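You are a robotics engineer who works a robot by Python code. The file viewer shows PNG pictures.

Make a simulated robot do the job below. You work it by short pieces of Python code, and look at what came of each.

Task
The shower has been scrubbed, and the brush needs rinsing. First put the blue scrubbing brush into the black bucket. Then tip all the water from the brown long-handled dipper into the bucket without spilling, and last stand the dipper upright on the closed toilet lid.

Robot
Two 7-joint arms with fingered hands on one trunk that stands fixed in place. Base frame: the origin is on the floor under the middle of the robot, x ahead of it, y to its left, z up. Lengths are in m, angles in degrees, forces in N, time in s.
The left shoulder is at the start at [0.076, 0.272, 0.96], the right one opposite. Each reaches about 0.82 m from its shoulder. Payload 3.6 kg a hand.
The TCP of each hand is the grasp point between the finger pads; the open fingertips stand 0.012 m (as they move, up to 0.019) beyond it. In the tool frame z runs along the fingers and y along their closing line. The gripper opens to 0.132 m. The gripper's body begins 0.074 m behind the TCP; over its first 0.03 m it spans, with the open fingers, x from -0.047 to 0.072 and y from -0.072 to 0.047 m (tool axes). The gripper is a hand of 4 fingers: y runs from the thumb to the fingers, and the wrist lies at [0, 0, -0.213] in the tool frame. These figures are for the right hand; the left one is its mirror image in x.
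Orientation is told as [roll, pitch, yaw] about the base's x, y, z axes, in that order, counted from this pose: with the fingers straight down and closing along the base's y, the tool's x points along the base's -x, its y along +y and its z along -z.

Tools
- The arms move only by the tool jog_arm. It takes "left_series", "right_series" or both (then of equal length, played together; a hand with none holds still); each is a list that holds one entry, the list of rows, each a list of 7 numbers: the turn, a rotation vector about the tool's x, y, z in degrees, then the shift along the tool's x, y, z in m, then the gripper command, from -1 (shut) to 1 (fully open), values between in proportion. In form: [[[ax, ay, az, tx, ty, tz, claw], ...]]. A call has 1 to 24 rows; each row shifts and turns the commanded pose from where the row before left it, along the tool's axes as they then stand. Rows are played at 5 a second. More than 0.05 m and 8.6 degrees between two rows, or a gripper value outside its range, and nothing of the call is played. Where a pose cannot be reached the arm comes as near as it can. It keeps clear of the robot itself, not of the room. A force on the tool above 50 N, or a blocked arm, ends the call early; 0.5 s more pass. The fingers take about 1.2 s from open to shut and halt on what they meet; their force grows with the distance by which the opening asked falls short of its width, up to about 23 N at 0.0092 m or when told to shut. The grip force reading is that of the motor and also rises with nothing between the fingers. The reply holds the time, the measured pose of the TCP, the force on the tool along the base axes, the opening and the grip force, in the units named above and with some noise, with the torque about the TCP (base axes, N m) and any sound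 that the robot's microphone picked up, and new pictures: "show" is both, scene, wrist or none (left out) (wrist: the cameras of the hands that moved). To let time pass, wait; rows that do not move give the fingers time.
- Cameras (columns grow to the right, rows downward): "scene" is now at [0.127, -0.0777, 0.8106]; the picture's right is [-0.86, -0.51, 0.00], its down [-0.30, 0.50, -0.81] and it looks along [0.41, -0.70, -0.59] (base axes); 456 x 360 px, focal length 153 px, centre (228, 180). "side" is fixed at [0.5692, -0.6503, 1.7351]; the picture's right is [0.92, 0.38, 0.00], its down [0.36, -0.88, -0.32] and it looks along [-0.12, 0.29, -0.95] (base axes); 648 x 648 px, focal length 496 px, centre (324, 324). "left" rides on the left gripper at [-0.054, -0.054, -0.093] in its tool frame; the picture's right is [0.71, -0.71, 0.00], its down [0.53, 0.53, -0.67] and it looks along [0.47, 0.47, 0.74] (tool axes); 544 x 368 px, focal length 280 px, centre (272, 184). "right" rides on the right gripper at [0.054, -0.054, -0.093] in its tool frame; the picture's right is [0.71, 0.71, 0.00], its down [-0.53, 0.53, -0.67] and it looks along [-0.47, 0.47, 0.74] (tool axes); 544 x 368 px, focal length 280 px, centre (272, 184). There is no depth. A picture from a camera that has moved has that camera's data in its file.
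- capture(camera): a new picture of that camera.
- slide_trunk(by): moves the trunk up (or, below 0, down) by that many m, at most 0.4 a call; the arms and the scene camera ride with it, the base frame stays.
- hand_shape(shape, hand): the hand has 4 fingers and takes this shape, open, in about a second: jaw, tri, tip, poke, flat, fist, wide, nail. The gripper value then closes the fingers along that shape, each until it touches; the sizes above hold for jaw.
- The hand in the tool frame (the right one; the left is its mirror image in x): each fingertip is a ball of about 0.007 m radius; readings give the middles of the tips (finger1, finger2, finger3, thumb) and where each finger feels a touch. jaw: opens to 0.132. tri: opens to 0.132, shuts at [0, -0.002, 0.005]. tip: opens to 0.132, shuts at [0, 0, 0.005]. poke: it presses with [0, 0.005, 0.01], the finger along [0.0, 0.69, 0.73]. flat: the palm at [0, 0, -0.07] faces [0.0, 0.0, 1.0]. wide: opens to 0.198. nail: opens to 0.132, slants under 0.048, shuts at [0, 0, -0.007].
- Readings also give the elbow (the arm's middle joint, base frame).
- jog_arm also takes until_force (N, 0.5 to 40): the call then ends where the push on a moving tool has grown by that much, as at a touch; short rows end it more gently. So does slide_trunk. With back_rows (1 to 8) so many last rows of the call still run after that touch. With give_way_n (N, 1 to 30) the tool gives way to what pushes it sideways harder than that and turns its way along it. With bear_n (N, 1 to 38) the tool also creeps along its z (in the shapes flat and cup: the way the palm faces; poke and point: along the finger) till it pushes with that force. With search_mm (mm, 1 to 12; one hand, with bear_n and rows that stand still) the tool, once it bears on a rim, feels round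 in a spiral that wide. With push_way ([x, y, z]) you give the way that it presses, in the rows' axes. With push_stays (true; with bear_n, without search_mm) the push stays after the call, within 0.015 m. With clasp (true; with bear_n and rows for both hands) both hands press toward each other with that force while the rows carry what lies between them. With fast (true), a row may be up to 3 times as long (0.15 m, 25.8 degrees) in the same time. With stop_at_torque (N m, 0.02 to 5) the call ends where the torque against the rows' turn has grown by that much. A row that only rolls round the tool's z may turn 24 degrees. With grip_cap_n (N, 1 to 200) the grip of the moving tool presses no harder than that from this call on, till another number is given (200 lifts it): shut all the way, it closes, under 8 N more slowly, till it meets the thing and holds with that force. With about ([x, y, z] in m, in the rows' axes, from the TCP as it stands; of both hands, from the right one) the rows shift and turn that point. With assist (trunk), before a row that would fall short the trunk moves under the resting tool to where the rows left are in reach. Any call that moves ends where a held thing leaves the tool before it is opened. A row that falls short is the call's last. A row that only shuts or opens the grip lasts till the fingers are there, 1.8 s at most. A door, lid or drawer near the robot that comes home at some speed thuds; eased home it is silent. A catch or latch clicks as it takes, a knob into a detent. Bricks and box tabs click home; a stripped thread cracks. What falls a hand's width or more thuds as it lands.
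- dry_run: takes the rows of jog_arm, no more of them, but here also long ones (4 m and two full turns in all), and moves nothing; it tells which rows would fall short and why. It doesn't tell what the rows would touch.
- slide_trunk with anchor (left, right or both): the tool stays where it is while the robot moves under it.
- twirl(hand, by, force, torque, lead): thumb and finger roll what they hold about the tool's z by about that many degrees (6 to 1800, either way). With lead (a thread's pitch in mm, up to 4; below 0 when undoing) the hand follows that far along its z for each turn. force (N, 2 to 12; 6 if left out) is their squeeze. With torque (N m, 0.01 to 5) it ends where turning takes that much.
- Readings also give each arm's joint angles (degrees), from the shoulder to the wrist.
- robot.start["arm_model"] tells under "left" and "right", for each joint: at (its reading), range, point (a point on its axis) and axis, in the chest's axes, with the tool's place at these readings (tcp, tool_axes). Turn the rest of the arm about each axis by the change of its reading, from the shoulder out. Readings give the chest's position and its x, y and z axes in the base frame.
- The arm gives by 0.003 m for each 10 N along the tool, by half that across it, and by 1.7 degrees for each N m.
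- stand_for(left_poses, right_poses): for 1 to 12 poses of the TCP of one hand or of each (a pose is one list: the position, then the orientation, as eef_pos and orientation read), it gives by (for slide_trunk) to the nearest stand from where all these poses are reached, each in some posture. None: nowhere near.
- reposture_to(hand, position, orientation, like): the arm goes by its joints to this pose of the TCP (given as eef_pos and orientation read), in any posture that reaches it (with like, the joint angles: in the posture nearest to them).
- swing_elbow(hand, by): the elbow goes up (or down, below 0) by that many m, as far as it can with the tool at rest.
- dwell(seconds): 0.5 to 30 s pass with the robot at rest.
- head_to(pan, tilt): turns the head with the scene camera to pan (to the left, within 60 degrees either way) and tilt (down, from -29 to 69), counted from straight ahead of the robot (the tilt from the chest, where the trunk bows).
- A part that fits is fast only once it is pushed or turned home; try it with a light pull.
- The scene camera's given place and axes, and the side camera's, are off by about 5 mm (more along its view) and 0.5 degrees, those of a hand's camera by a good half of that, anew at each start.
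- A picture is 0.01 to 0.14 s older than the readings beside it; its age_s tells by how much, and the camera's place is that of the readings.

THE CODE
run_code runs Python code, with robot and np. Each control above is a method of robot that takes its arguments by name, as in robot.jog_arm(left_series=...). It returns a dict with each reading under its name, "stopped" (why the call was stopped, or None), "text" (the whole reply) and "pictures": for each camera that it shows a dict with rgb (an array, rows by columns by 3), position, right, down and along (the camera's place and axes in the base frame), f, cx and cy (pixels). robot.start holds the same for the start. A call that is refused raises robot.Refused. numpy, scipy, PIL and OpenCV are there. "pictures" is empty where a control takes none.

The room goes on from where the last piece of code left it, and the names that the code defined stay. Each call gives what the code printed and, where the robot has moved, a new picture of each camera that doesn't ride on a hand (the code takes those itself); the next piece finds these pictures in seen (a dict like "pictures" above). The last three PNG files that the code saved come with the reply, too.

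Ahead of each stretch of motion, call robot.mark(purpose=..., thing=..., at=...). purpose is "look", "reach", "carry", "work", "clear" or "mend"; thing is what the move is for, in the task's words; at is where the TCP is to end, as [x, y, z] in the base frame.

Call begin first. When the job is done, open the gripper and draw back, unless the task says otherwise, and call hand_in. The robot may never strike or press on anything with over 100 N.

Request:
begin()

```text
The code runs in /workdir/runs/start0.
time: 0.0
left_eef_pos: [0.4189, -0.0029, 1.0939]
left_orientation: [0.0, 0.0, 0.0]
left_force: [0.7, 0.6, -0.6]
left_ft_torque: [-0.02, -0.02, 0.02]
left_width: 0.1318
left_finger_force: 0.1
left_shape: jaw
left_fingertips: [[-0.0726, -0.0001, 0.0053], [0.0003, 0.0724, 0.0045], [0.0736, 0.0006, 0.0049], [-0.0002, -0.0729, 0.0049]]
left_joint angles: [141.9, 27.3, -73.0, 54.3, -54.9, 115.2, -21.5]
left_elbow: [0.3043, 0.2221, 1.1707]
right_eef_pos: [0.3673, -0.4073, 1.0672]
right_orientation: [0.0, 0.2, 0.2]
right_force: [0.5, -0.3, 0.5]
right_ft_torque: [-0.01, -0.02, -0.03]
right_width: 0.1317
right_finger_force: 0.1
right_shape: jaw
right_fingertips: [[0.072, 0.0005, 0.0045], [0.0002, 0.0722, 0.0052], [-0.0728, -0.0004, 0.0043], [0.0002, -0.0733, 0.0053]]
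right_joint angles: [168.2, 90.9, -122.1, 93.0, 127.4, -115.2, -58.6]
right_elbow: [0.138, -0.5193, 1.1421]
trunk travel left (down, up): [-0.208, 0.468]
chest position: [0.0377, 0.001, 0.9309]
chest axes: [[0.9837, 0.0, -0.18], [0.0, 1.0, 0.0001], [0.18, 0.0, 0.9837]]
head pan, tilt: [-59.3, 35.9]
at 0 s; pictures: scene, side
```

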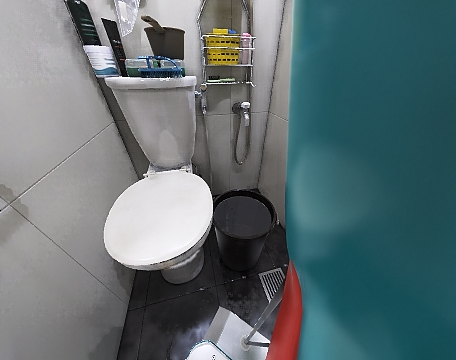

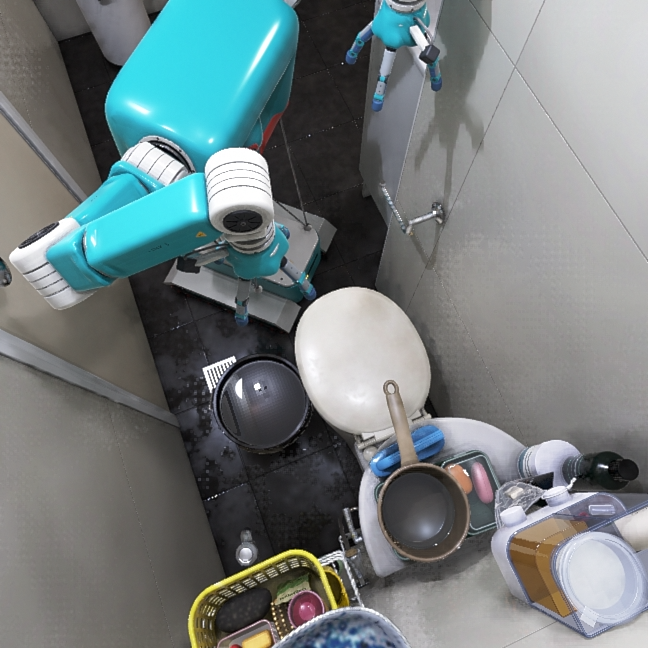

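```python
from PIL import Image
import json
st=robot.start
print(st.keys())
for k,p in st['pictures'].items():
    print(k,{a:b for a,b in p.items() if a!='rgb'})
print(st['arm_model'])
def crop(p,box,s,name):
    im=Image.fromarray(p['rgb']).crop(box)
    im=im.resize((im.width*s,im.height*s),Image.BICUBIC); im.save(name)
crop(st['pictures']['side'],(340,360,560,600),5,'a.png')
crop(st['pictures']['scene'],(70,0,270,120),6,'b.png')
crop(st['pictures']['scene'],(90,140,310,330),5,'c.png')
```

```text
dict_keys(['stopped', 'text', 'time', 'left_eef_pos', 'left_orientation', 'left_force', 'left_ft_torque', 'left_width', 'left_finger_force', 'left_shape', 'left_fingertips', 'left_joint angles', 'left_elbow', 'right_eef_pos', 'right_orientation', 'right_force', 'right_ft_torque', 'right_width', 'right_finger_force', 'right_shape', 'right_fingertips', 'right_joint angles', 'right_elbow', 'trunk travel left (down, up)', 'chest position', 'chest axes', 'head pan, tilt', 'pictures', 'arm_model'])
scene {'position': array([ 0.127 , -0.0777,  0.8106]), 'right': array([-8.598e-01, -5.107e-01,  7.000e-04]), 'down': array([-0.3004,  0.5046, -0.8094]), 'along': array([ 0.413 , -0.6961, -0.5873]), 'f': 152.8, 'cx': 228.0, 'cy': 180.0, 'age_s': 0.043}
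right {'position': array([ 0.3146, -0.4612,  1.1599]), 'right': array([-0.7074,  0.7068,  0.0015]), 'down': array([0.5264, 0.5255, 0.6684]), 'along': array([ 0.4716,  0.4735, -0.7438]), 'f': 280.5, 'cx': 272.0, 'cy': 184.0, 'age_s': 0.047}
left {'position': array([ 0.4723, -0.0566,  1.1871]), 'right': array([-7.069e-01, -7.073e-01,  2.000e-04]), 'down': array([-0.5266,  0.5264,  0.6675]), 'along': array([-0.4723,  0.4717, -0.7446]), 'f': 280.5, 'cx': 272.0, 'cy': 184.0, 'age_s': 0.036}
side {'position': array([ 0.5692, -0.6503,  1.7351]), 'right': array([0.9234, 0.3837, 0.    ]), 'down': array([ 0.3636, -0.8751, -0.3195]), 'along': array([-0.1226,  0.295 , -0.9476]), 'f': 496.5, 'cx': 324.0, 'cy': 324.0, 'age_s': 0.046}
{'left': {'at': [141.92, 27.3, -72.96, 54.31, -54.94, 115.23, -21.54], 'range': [[-66.0, 170.0], [-23.0, 147.0], [-147.0, 147.0], [2.0, 144.0], [-164.0, 164.0], [-115.0, 115.0], [-172.0, 172.0]], 'point': [[0.0189, 0.2146, 0.0014], [0.0313, 0.272, 0.0357], [0.088, 0.2663, 0.1099], [0.2168, 0.224, 0.2836], [0.2564, 0.1619, 0.3462], [0.3054, -0.0028, 0.4401], [0.3153, -0.0028, 0.386]], 'axis': [[0.0003, -0.9554, -0.2955], [-0.7877, -0.1822, 0.5885], [-0.6065, 0.0613, -0.7928], [0.7849, -0.1134, -0.6092], [-0.2505, 0.8412, -0.4793], [0.9148, 0.3677, 0.1673], [-0.1799, 0.0002, 0.9837]], 'slides': [False, False, False, False, False, False, False], 'tcp': [0.3438, -0.0029, 0.2307], 'tool_axes': [[-0.9837, -0.0005, -0.1799], [-0.0005, 1.0, -0.0003], [0.1799, -0.0002, -0.9837]]}, 'right': {'at': [168.18, 90.89, -122.1, 92.96, 127.4, -115.22, -58.56], 'range': [[-66.0, 170.0], [-23.0, 147.0], [-147.0, 147.0], [2.0, 144.0], [-164.0, 164.0], [-115.0, 115.0], [-172.0, 172.0]], 'point': [[0.0189, -0.2145, 0.0014], [0.023, -0.2708, 0.0394], [0.0283, -0.349, 0.0905], [0.0608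, -0.519, 0.2269], [0.1263, -0.4991, 0.2951], [0.26, -0.4066, 0.4043], [0.2698, -0.4066, 0.3502]], 'axis': [[-0.0003, -0.9553, 0.2956], [0.979, -0.0605, -0.1948], [0.057, -0.8358, 0.5461], [-0.7253, 0.3413, 0.5979], [0.6822, 0.4728, 0.5577], [0.5139, -0.8527, 0.0942], [0.1798, -0.0003, -0.9837]], 'slides': [False, False, False, False, False, False, False], 'tcp': [0.2982, -0.4066, 0.1949], 'tool_axes': [[-0.9837, -0.0009, -0.1798], [-0.0008, 1.0, -0.0005], [0.1798, -0.0003, -0.9837]]}}
at 0 s; pictures: a.png, b.png, c.png
```

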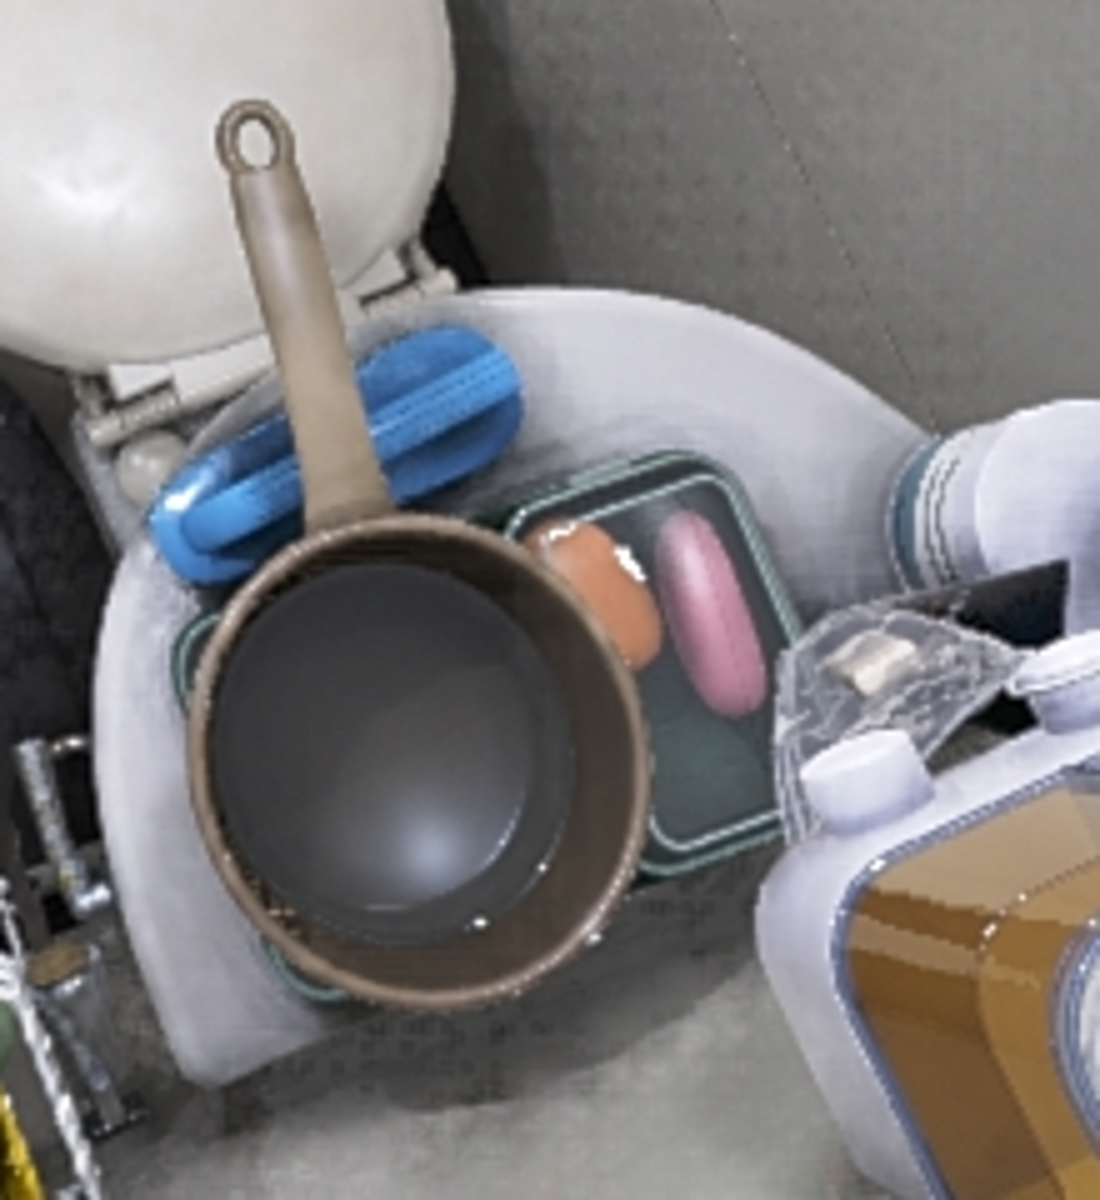

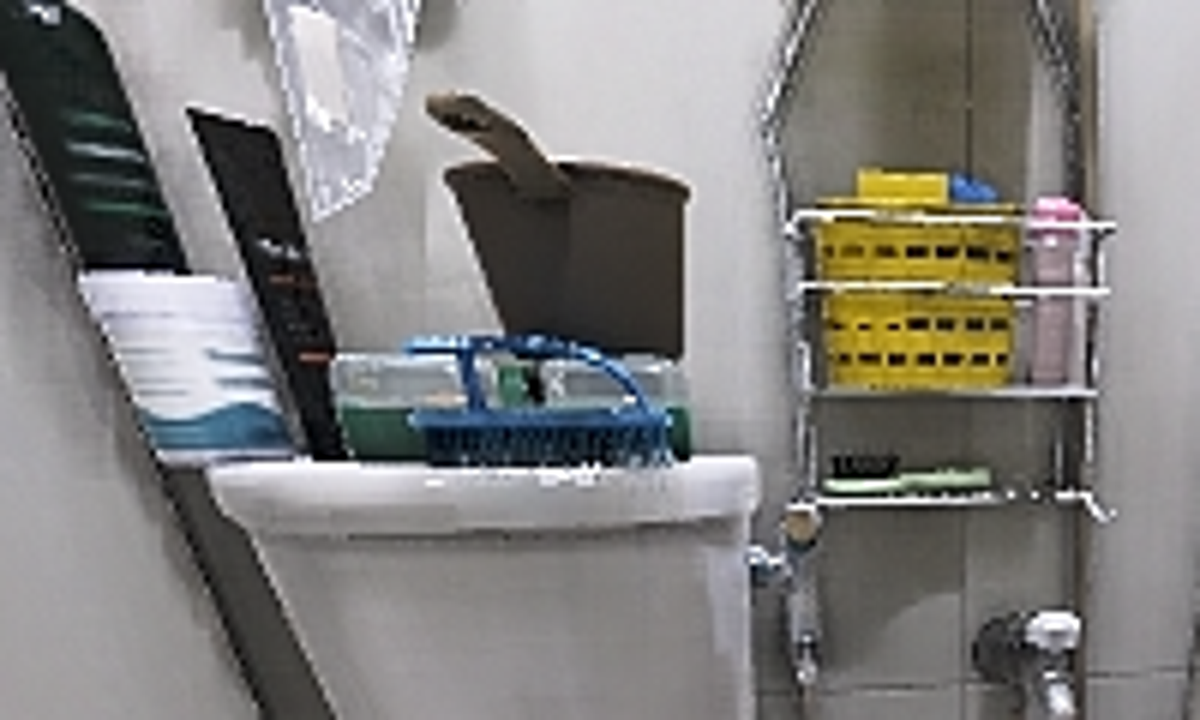

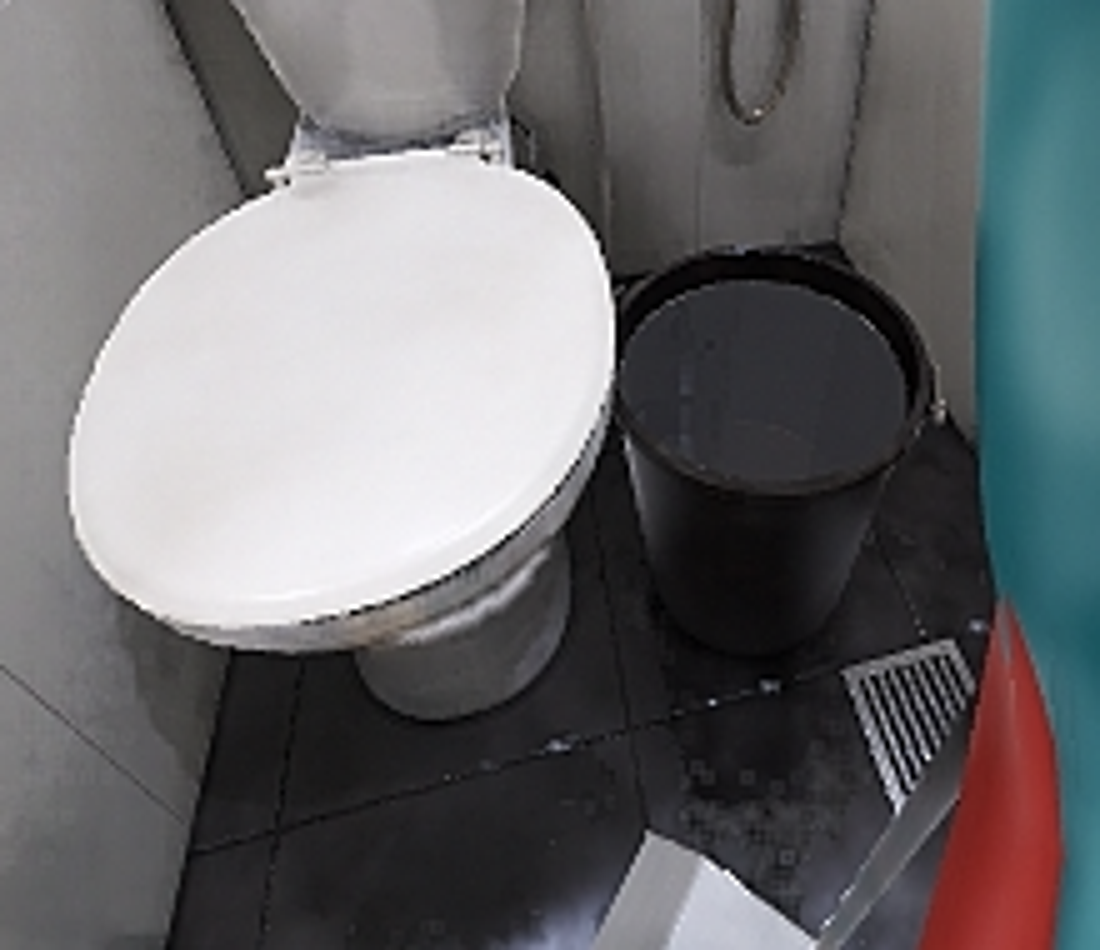

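```python
crop(st['pictures']['right'],(0,0,544,368),2,'a.png')
crop(st['pictures']['left'],(0,0,544,368),2,'b.png')
crop(st['pictures']['side'],(0,0,648,648),2,'c.png')
```

```text
at 0 s; pictures: a.png, b.png, c.png
```

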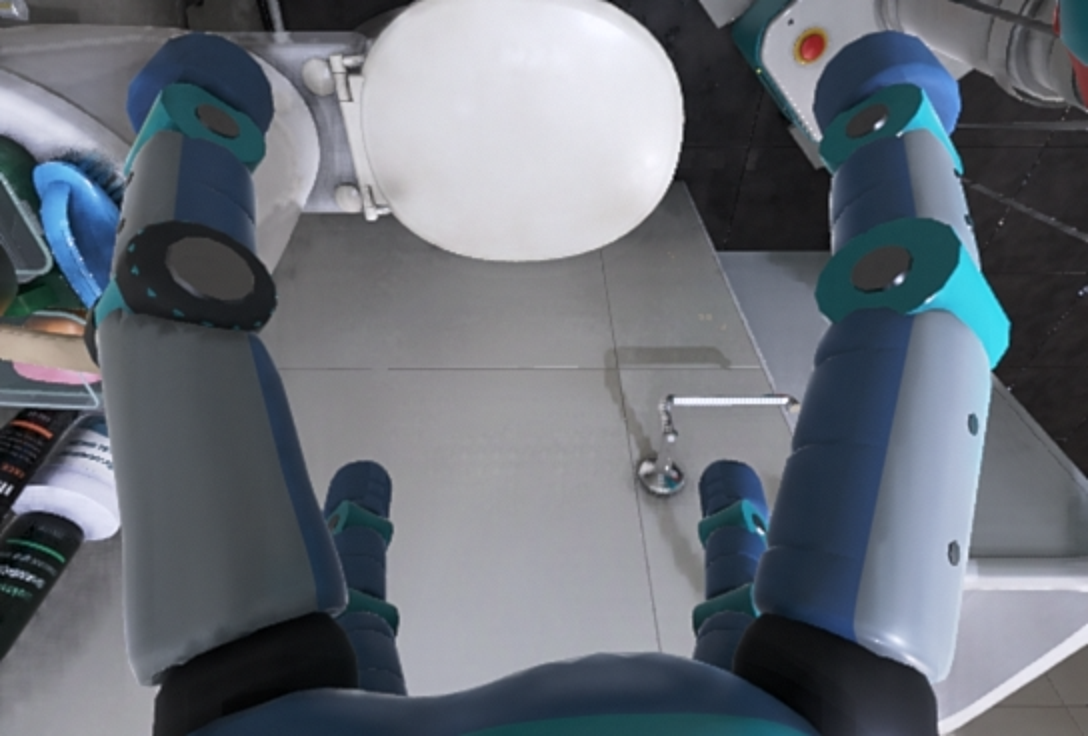

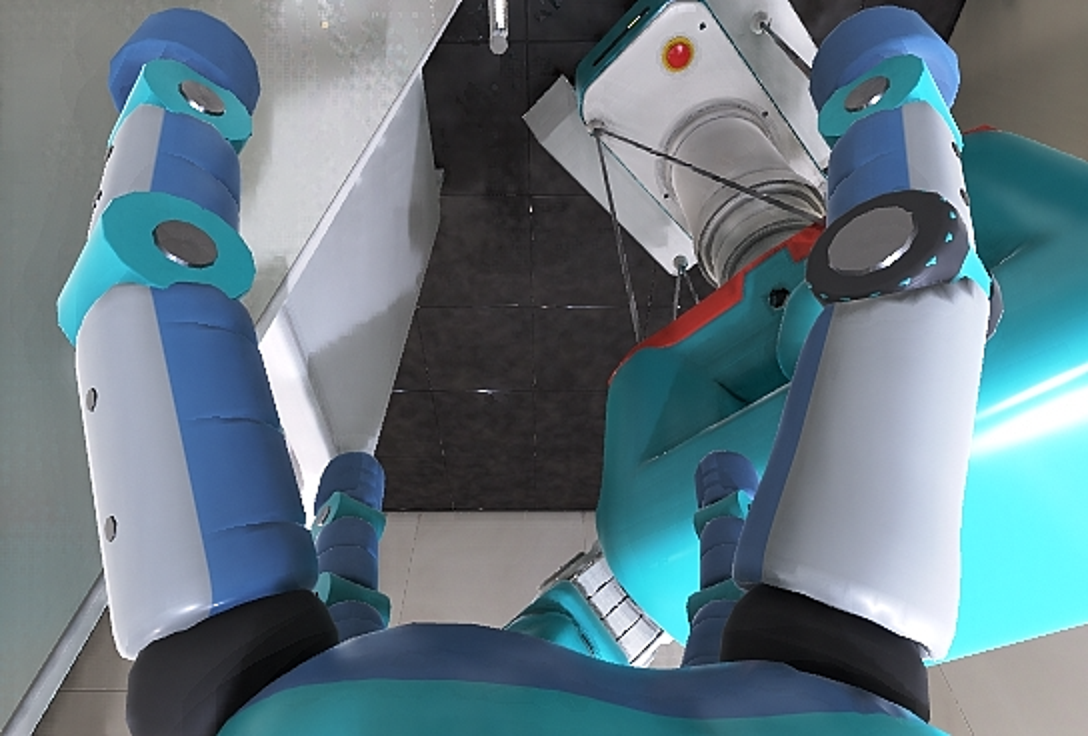

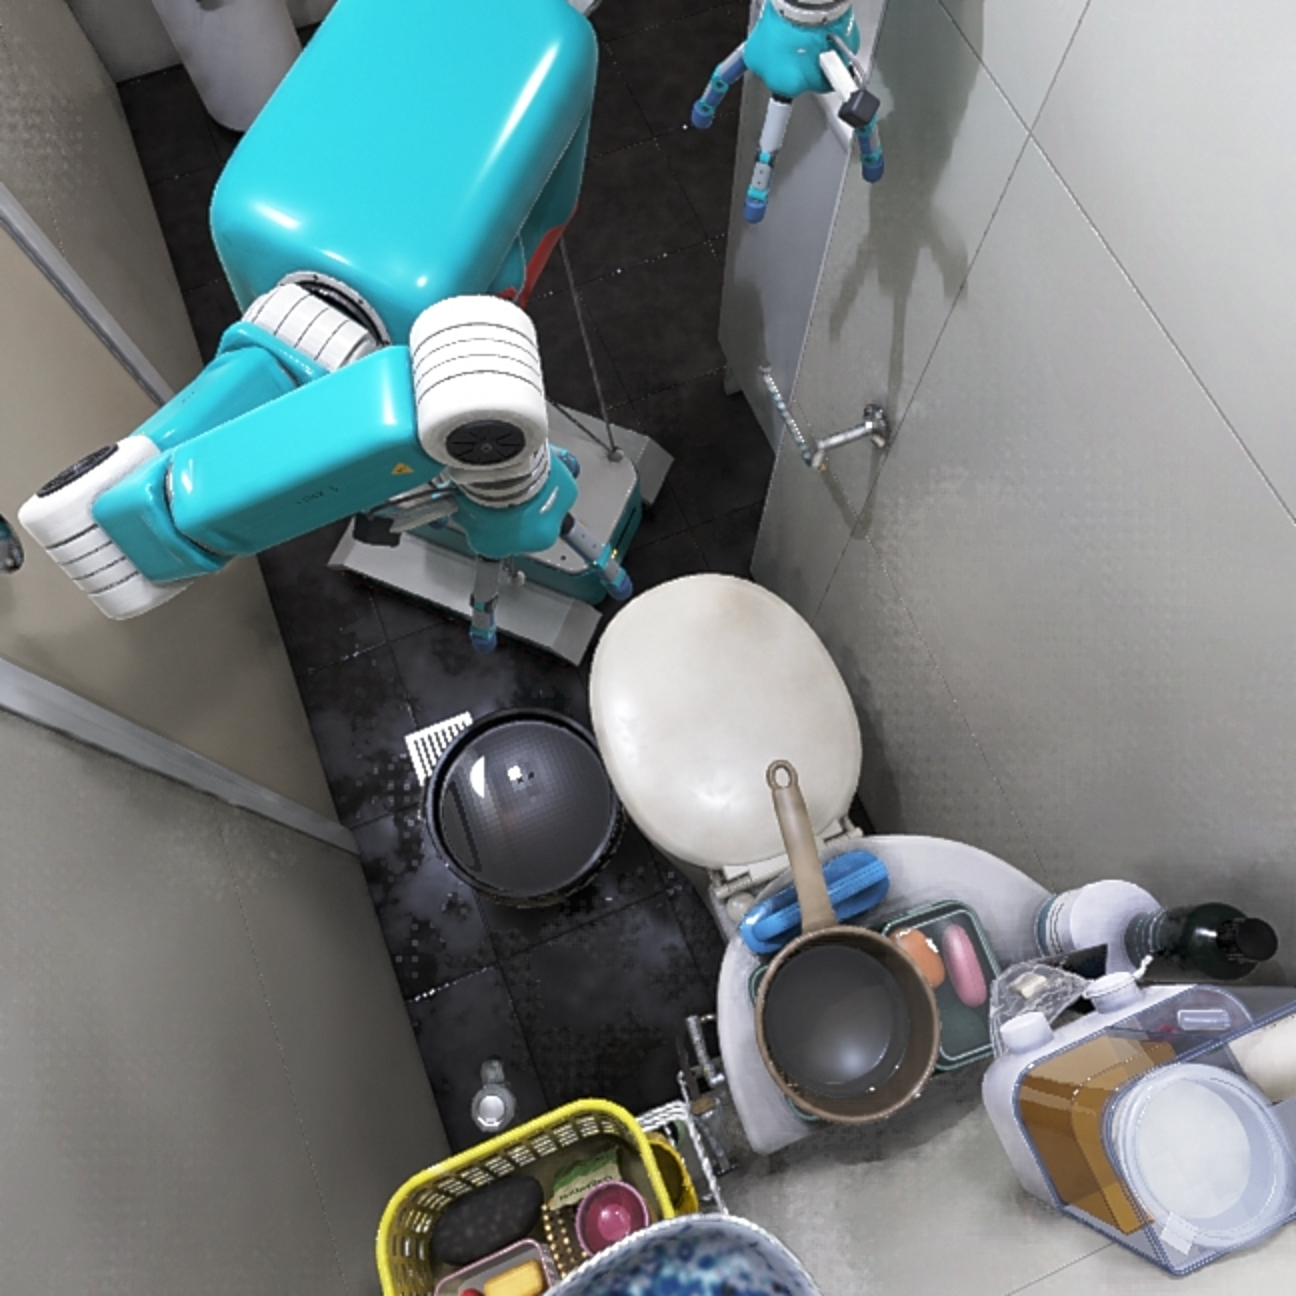

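```python
np.set_printoptions(precision=4,suppress=True,linewidth=160)
P0=st['pictures']
def ray(p,u,v):
    d=p['along']+p['right']*(u-p['cx'])/p['f']+p['down']*(v-p['cy'])/p['f']
    return p['position'],d/np.linalg.norm(d)
def proj(p,X):
    d=np.asarray(X,float)-p['position']; z=d@p['along']
    return np.stack([p['cx']+p['f']*(d@p['right'])/z,p['cy']+p['f']*(d@p['down'])/z],-1)
def tri(*obs):
    A=np.zeros((3,3));b=np.zeros(3);rs=[]
    for p,u,v in obs:
        o,d=ray(p,u,v);M=np.eye(3)-np.outer(d,d);A+=M;b+=M@o;rs.append((o,M))
    X=np.linalg.solve(A,b)
    return X,[round(float(np.linalg.norm(M@(X-o))),4) for o,M in rs]
def atz(p,u,v,z):
    o,d=ray(p,u,v);return o+d*(z-o[2])/d[2]
S=P0['side'];C=P0['scene'];R=P0['right']
sa=lambda x,y:(S,340+x/5,360+y/5)
sb=lambda x,y:(C,70+x/6,y/6)
sc=lambda x,y:(C,90+x/5,140+y/5)
print('ring',tri(sa(255,137),sb(457,110)))
print('handle root',tri(sa(350,525),sb(540,180)))
print('brush handle free end',tri(sa(512,368),sb(408,347)))
print('brush body right end',tri(sa(160,540),sb(670,418)))
print('brush body left end',tri(sa(522,375),sb(412,415)))
print('tank corner',tri(sa(205,1085),sb(755,458)))
print('hinge L',tri(sa(452,283),sc(268,177),(R,375/2,215/2)))
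print('hinge R',tri(sa(95,437),sc(500,140),(R,335/2,60/2)))
print('paper holder', tri((S,875/2,425/2),(R,660/2,476/2)), tri((S,812/2,455/2),(R,668/2,402/2)))
# averaged pictures
def avg(cam,n=8):
    ps=[robot.capture(camera=cam) for i in range(n)]
    return ps
r=robot.capture(camera='scene'); print(r.keys())
```

```text
ring (array([ 0.6072, -0.4591,  0.9192]), [0.0033, 0.0033])
handle root (array([ 0.6788, -0.5628,  0.9154]), [0.0021, 0.0021])
brush handle free end (array([ 0.7231, -0.4839,  0.842 ]), [0.0037, 0.0037])
brush body right end (array([ 0.6304, -0.5836,  0.8093]), [0.0042, 0.0042])
brush body left end (array([ 0.732 , -0.4798,  0.8114]), [0.0046, 0.0046])
tank corner (array([ 0.7087, -0.7462,  0.7833]), [0.0067, 0.0067])
hinge L (array([ 0.7512, -0.3712,  0.4191]), [0.0049, 0.0047, 0.0052])
hinge R (array([ 0.6072, -0.5175,  0.428 ]), [0.0038, 0.007, 0.0049])
paper holder (array([ 0.5763, -0.02  ,  0.7829]), [0.0006, 0.0006]) (array([ 0.5247, -0.0555,  0.7329]), [0.0032, 0.0032])
dict_keys(['stopped', 'text', 'taken', 'pictures'])
at 0 s; pictures: none, as the robot has not moved
```

```python
def avg(cam,n=8):
    ps=[robot.capture(camera=cam)['pictures'][cam] for i in range(n)]
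    p=dict(ps[0]); p['rgb']=np.mean([q['rgb'].astype(float) for q in ps],0).round().astype(np.uint8)
    return p
S=avg('side');C=avg('scene');R=avg('right')
from PIL import ImageDraw
def view(p,box,s,name,pts=None,lines=None,gamma=1.0,grid=10):
    a=(255*(p['rgb']/255.)**gamma).astype(np.uint8)
    im=Image.fromarray(a).crop(box)
    im=im.resize((im.width*s,im.height*s),Image.LANCZOS)
    d=ImageDraw.Draw(im)
    if grid:
        for u in range((box[0]//grid+1)*grid,box[2],grid):
            d.line([((u-box[0])*s,0),((u-box[0])*s,8)],fill=(255,255,0)); d.text(((u-box[0])*s+2,8),str(u),fill=(255,255,0))
        for v in range((box[1]//grid+1)*grid,box[3],grid):
            d.line([(0,(v-box[1])*s),(8,(v-box[1])*s)],fill=(255,255,0)); d.text((10,(v-box[1])*s-4),str(v),fill=(255,255,0))
    f=lambda X:(proj(p,X)-np.array(box[:2]))*s
    for L in (lines or []):
        q=f(np.array(L)); d.line([tuple(x) for x in q],fill=(255,0,0),width=1)
    for X in (pts if pts is not None else []):
        q=f(X); d.ellipse([q[0]-3,q[1]-3,q[0]+3,q[1]+3],outline=(0,255,0))
    im.save(name)
view(S,(360,370,510,570),6,'a.png',gamma=0.8)
view(C,(115,5,205,95),12,'b.png',gamma=0.7)
view(R,(0,40,120,230),6,'c.png',gamma=0.8)
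```

```text
at 0 s; pictures: a.png, b.png, c.png
```

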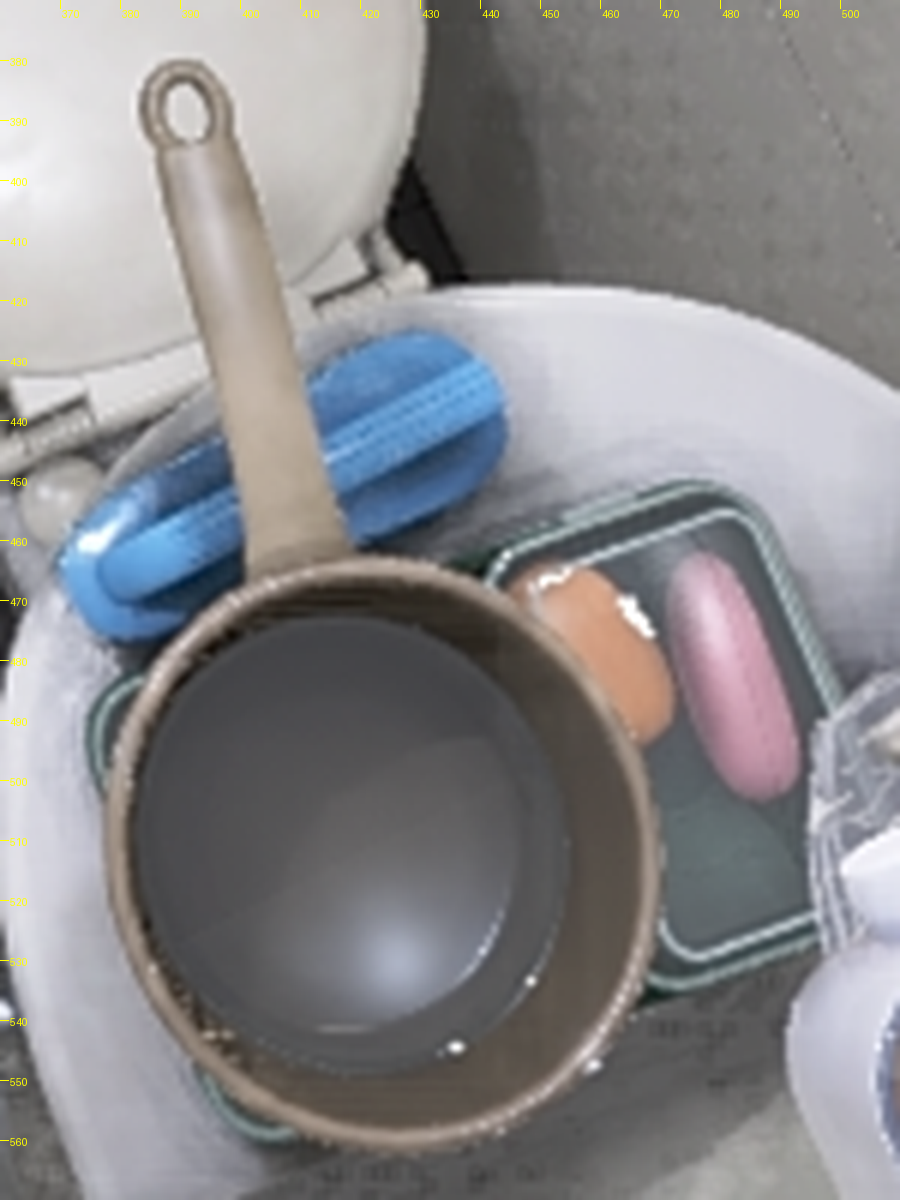

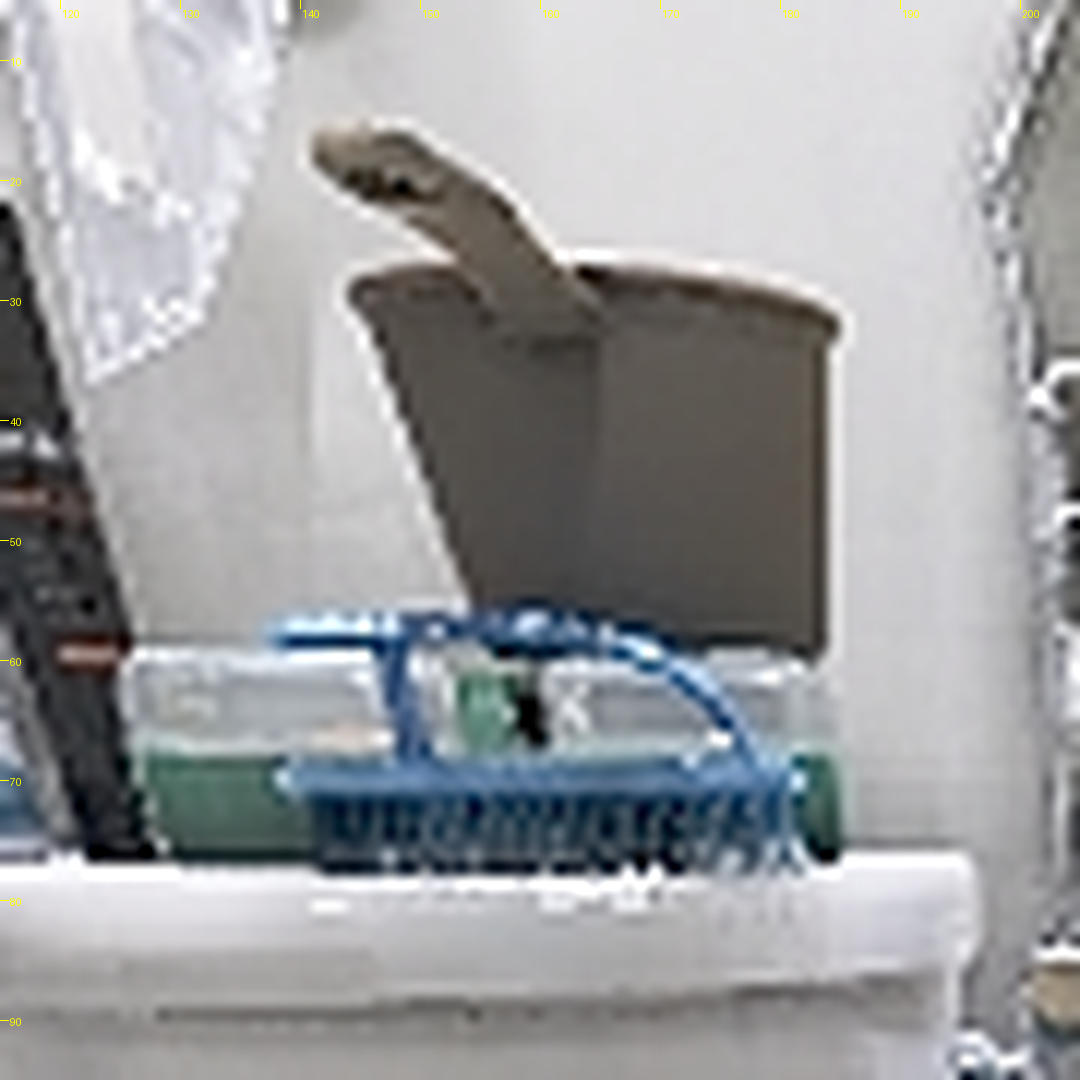

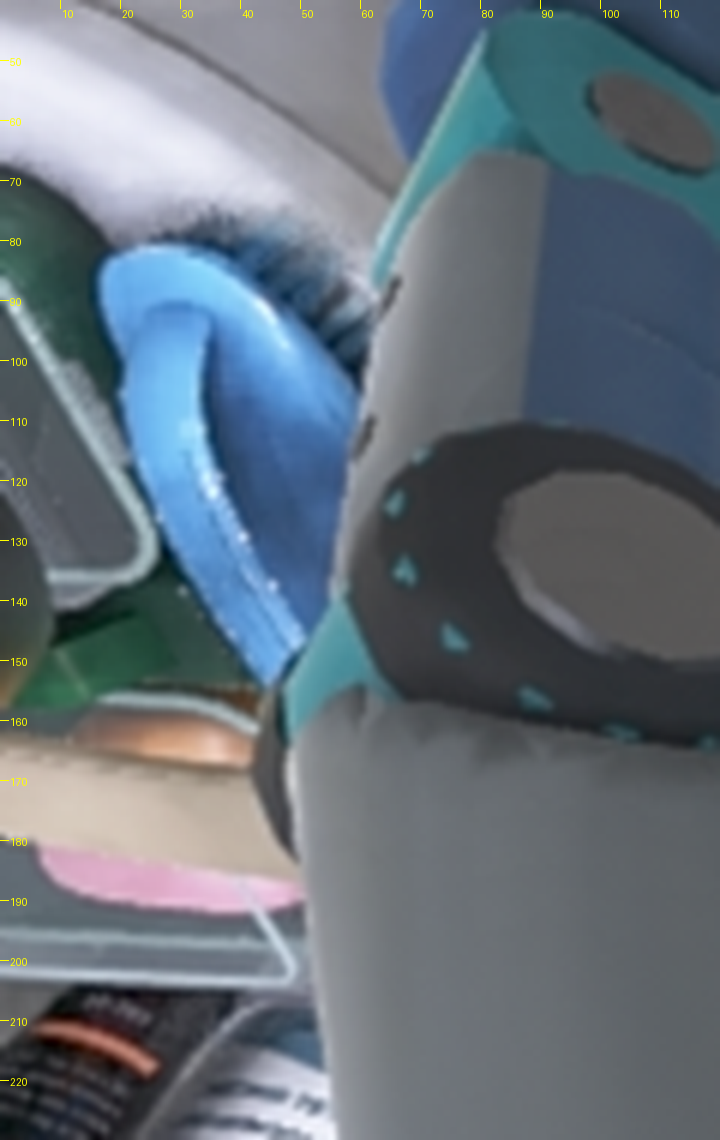

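```python
from scipy.spatial.transform import Rotation as Rot
from scipy.optimize import least_squares
R0=np.diag([-1.,1,-1])
def o2R(o): return Rot.from_euler('xyz',o,degrees=True).as_matrix()@R0
def R2o(M): return Rot.from_matrix(M@R0.T).as_euler('xyz',degrees=True)
q=np.sqrt(.5)
Q=np.array([[q,q,0],[-q,q,0],[0,0,1.]])   # base->room (A,B,z)
room=lambda X:np.asarray(X)@Q.T
base=lambda X:np.asarray(X)@Q
tips=[]
for h in ('left','right'):
    M=o2R(st[h+'_orientation']);p=np.array(st[h+'_eef_pos'])
    tips+= [p+M@np.array(t) for t in st[h+'_fingertips']]
view(S,(330,0,460,130),8,'a.png',pts=tips)
view(S,(170,200,330,340),7,'b.png',pts=tips)
view(S,(195,335,330,465),8,'c.png',gamma=0.6)
sa=lambda x,y:(S,360+x/6,370+y/6)
sb=lambda x,y:(C,115+x/12,5+y/12)
ra=lambda x,y:(R,x/6,40+y/6)
def T(n,*o):
    X,e=tri(*o);print(n,room(X),e)
T('arch foot',sa(105,580),sb(752,765),ra(170,305))
T('arch foot SR',sa(105,580),ra(170,305))
T('plate end',sa(68,595),sb(795,770),ra(145,248))
T('free end',sa(495,380),sb(272,632))
T('ring end',sa(182,62),sb(350,140))
T('ring',sa(187,108),sb(375,160))
T('box corner',sa(740,505),ra(295,975),sb(130,655))
```

```text
arch foot [ 0.0457 -0.8599  0.8123] [0.0013, 0.0032, 0.002]
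arch foot SR [ 0.0473 -0.86    0.8127] [0.0004, 0.0004]
plate end [ 0.0337 -0.8594  0.811 ] [0.0015, 0.0037, 0.0022]
free end [ 0.1697 -0.853   0.8423] [0.0035, 0.0035]
ring end [ 0.108  -0.743   0.9202] [0.0039, 0.0039]
ring [ 0.1046 -0.755   0.9194] [0.0033, 0.0033]
box corner [ 0.2219 -0.9115  0.8394] [0.0018, 0.0023, 0.0039]
at 0 s; pictures: a.png, b.png, c.png
```

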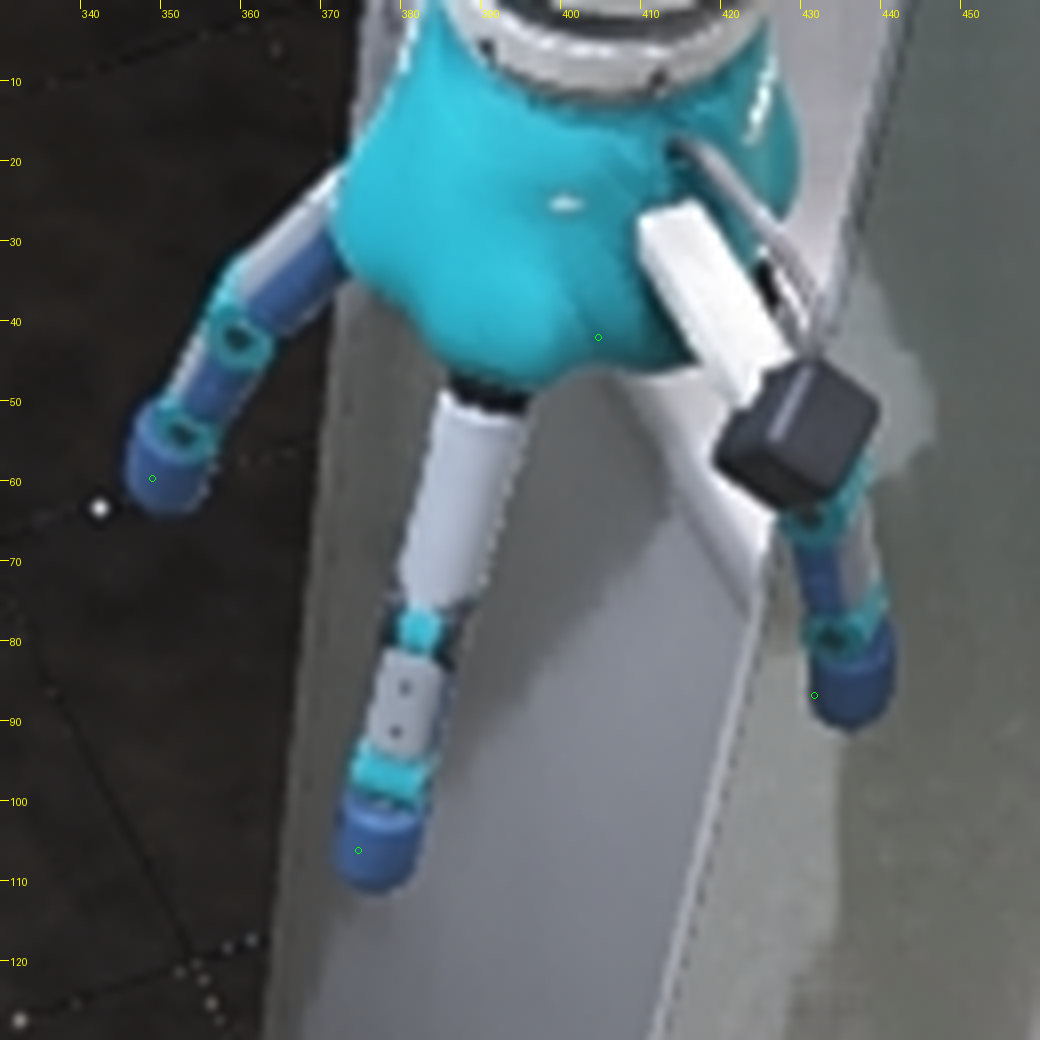

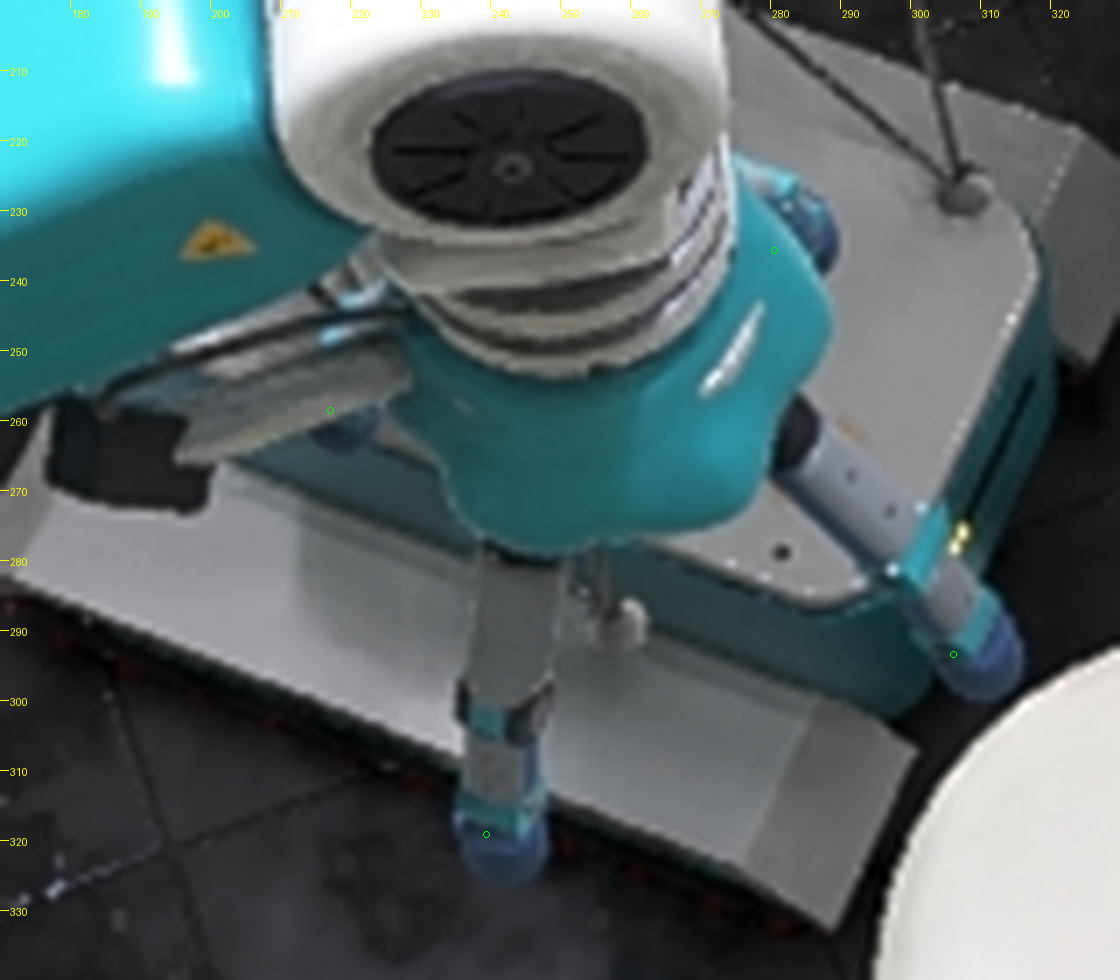

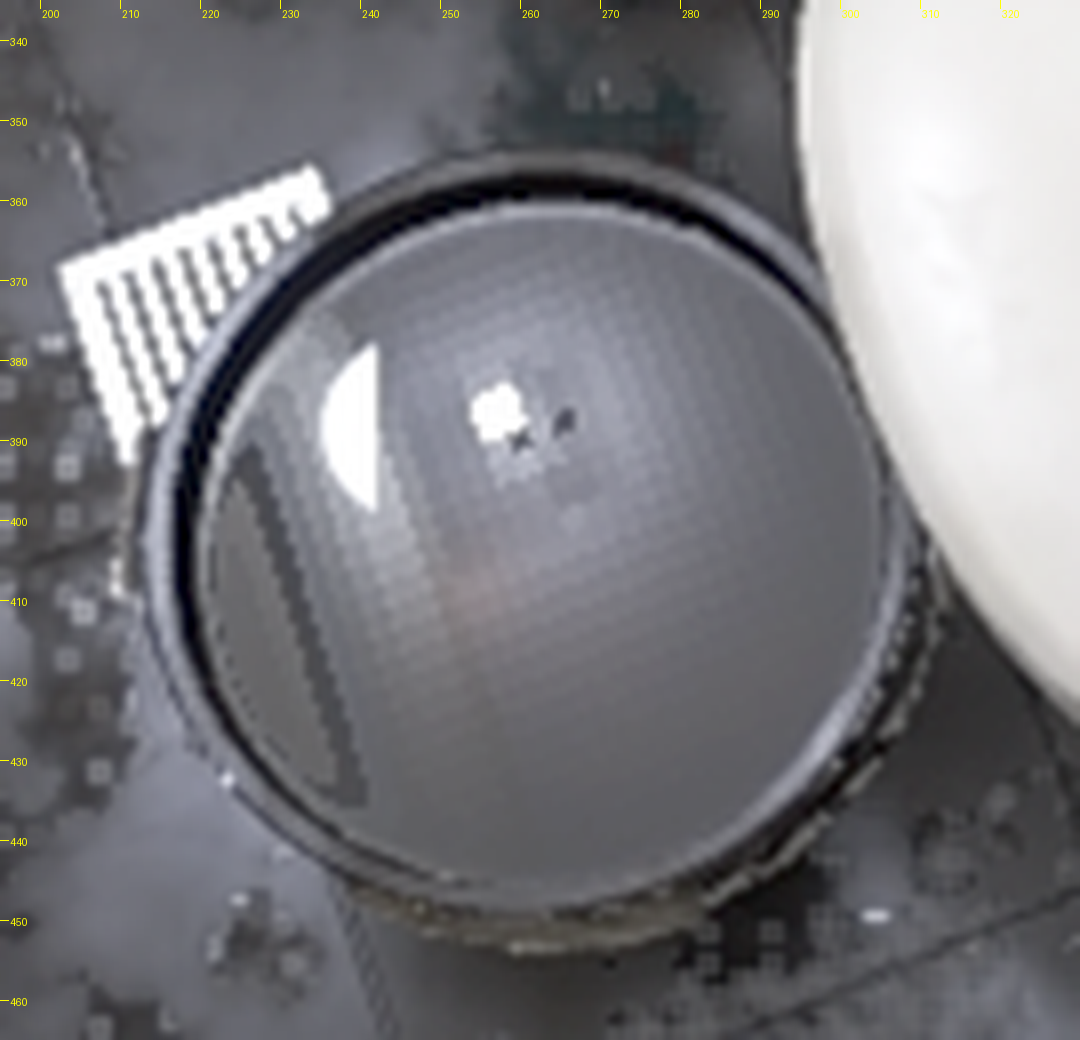

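```python
S['cx']=326.6;S['cy']=324.3
T('arch foot',sa(105,580),sb(752,765),ra(170,305))
T('plate end',sa(68,595),sb(795,770),ra(145,248))
T('free end',sa(495,380),sb(272,632))
T('ring end',sa(182,62),sb(350,140))
T('box corner',sa(740,505),ra(295,975),sb(130,655))
def circfit(obs,x0):
    def res(x):
        out=[]
        th=np.linspace(0,2*np.pi,1500)
        Cc=np.stack([x[0]+x[3]*np.cos(th),x[1]+x[3]*np.sin(th),x[2]+0*th],1)
        for p,u,v in obs:
            X=atz(p,u,v,x[2]); out.append(np.hypot(*(X[:2]-x[:2]))-x[3])
        return out
    r=least_squares(res,x0);return r.x,np.abs(r.fun).max()
def circ(c,r,n=80):
    th=np.linspace(0,2*np.pi,n);return np.stack([c[0]+r*np.cos(th),c[1]+r*np.sin(th),c[2]+0*th],1)
rim=[sa(*t) for t in [(370,557),(107,830),(663,870),(400,1148),(180,645),(560,640),(590,1065),(190,1060)]]
wat=[sa(*t) for t in [(340,617),(135,830),(570,860),(360,1076),(500,690),(510,1015),(200,680)]]
bot=[sa(*t) for t in [(340,1030),(520,860),(470,975),(410,1018),(510,800)]]
def c2(obs,z):
    X=np.array([atz(p,u,v,z) for p,u,v in obs]);r=least_squares(lambda x:np.hypot(*(X[:,:2]-x[:2]).T)-x[2],[*X[:,:2].mean(0),.05]);return room([*r.x[:2],z]),r.x[2],np.abs(r.fun).max()
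for z in (.915,.92,.925,.93):print('rim',c2(rim,z))
for z in (.86,.87,.88,.89):print('wat',c2(wat,z))
for z in (.84,):print('bot',c2(bot,z))
s8=lambda x,y:(S,195+x/8,335+y/8)
brim=[s8(*t) for t in [(550,148),(147,540),(250,280),(800,255),(540,925),(250,790),(830,780),(915,560)]]
brim2=[sc(*t) for t in [(770,245),(935,380),(780,505),(615,370),(660,465),(880,470),(870,280),(660,275)]]
print('bucket rim',circfit(brim+brim2,[.3,-.5,.3,.14]))
bw=[s8(*t) for t in [(550,205),(200,550),(290,335),(770,280),(880,520)]]+[sc(*t) for t in [(760,280),(907,380),(625,365),(860,305),(670,305)]]
print('bucket water',circfit(bw,[.3,-.5,.25,.13]))
view(C,(90,150,300,310),6,'b.png',gamma=0.7)
view(S,(280,270,450,460),6,'a.png')
view(R,(140,0,360,140),6,'c.png')
```

```text
arch foot [ 0.0442 -0.8581  0.8129] [0.0013, 0.002, 0.0032]
plate end [ 0.0322 -0.8577  0.8116] [0.0011, 0.0024, 0.0034]
free end [ 0.1675 -0.8505  0.8418] [0.0018, 0.0018]
ring end [ 0.1061 -0.7404  0.9193] [0.0022, 0.0022]
box corner [ 0.2199 -0.9094  0.8397] [0.0002, 0.0031, 0.0029]
rim (array([ 0.0709, -0.946 ,  0.915 ]), np.float64(0.07139004252355444), np.float64(0.0010585112394752433))
rim (array([ 0.0701, -0.9455,  0.92  ]), np.float64(0.07095479046573332), np.float64(0.0010520576893770922))
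rim (array([ 0.0693, -0.945 ,  0.925 ]), np.float64(0.07051953840791225), np.float64(0.0010456041393033383))
rim (array([ 0.0685, -0.9445,  0.93  ]), np.float64(0.07008428635009281), np.float64(0.001039150589500562))
wat (array([ 0.0722, -0.9475,  0.86  ]), np.float64(0.05923883324753612), np.float64(0.0006724347709775522))
wat (array([ 0.0707, -0.9465,  0.87  ]), np.float64(0.05856189537472198), np.float64(0.0006647506801901321))
wat (array([ 0.0692, -0.9455,  0.88  ]), np.float64(0.05788495750192888), np.float64(0.0006570665894748279))
wat (array([ 0.0677, -0.9446,  0.89  ]), np.float64(0.057208019629092645), np.float64(0.0006493824988326805))
bot (array([ 0.0723, -0.9464,  0.84  ]), np.float64(0.05019539660577848), np.float64(0.0006665288516097406))
bucket rim (array([ 0.3012, -0.4956,  0.3269,  0.1375]), np.float64(0.010618509477677063))
bucket water (array([ 0.3009, -0.4955,  0.2996,  0.123 ]), np.float64(0.007845404541399287))
at 0 s; pictures: b.png, a.png, c.png
```

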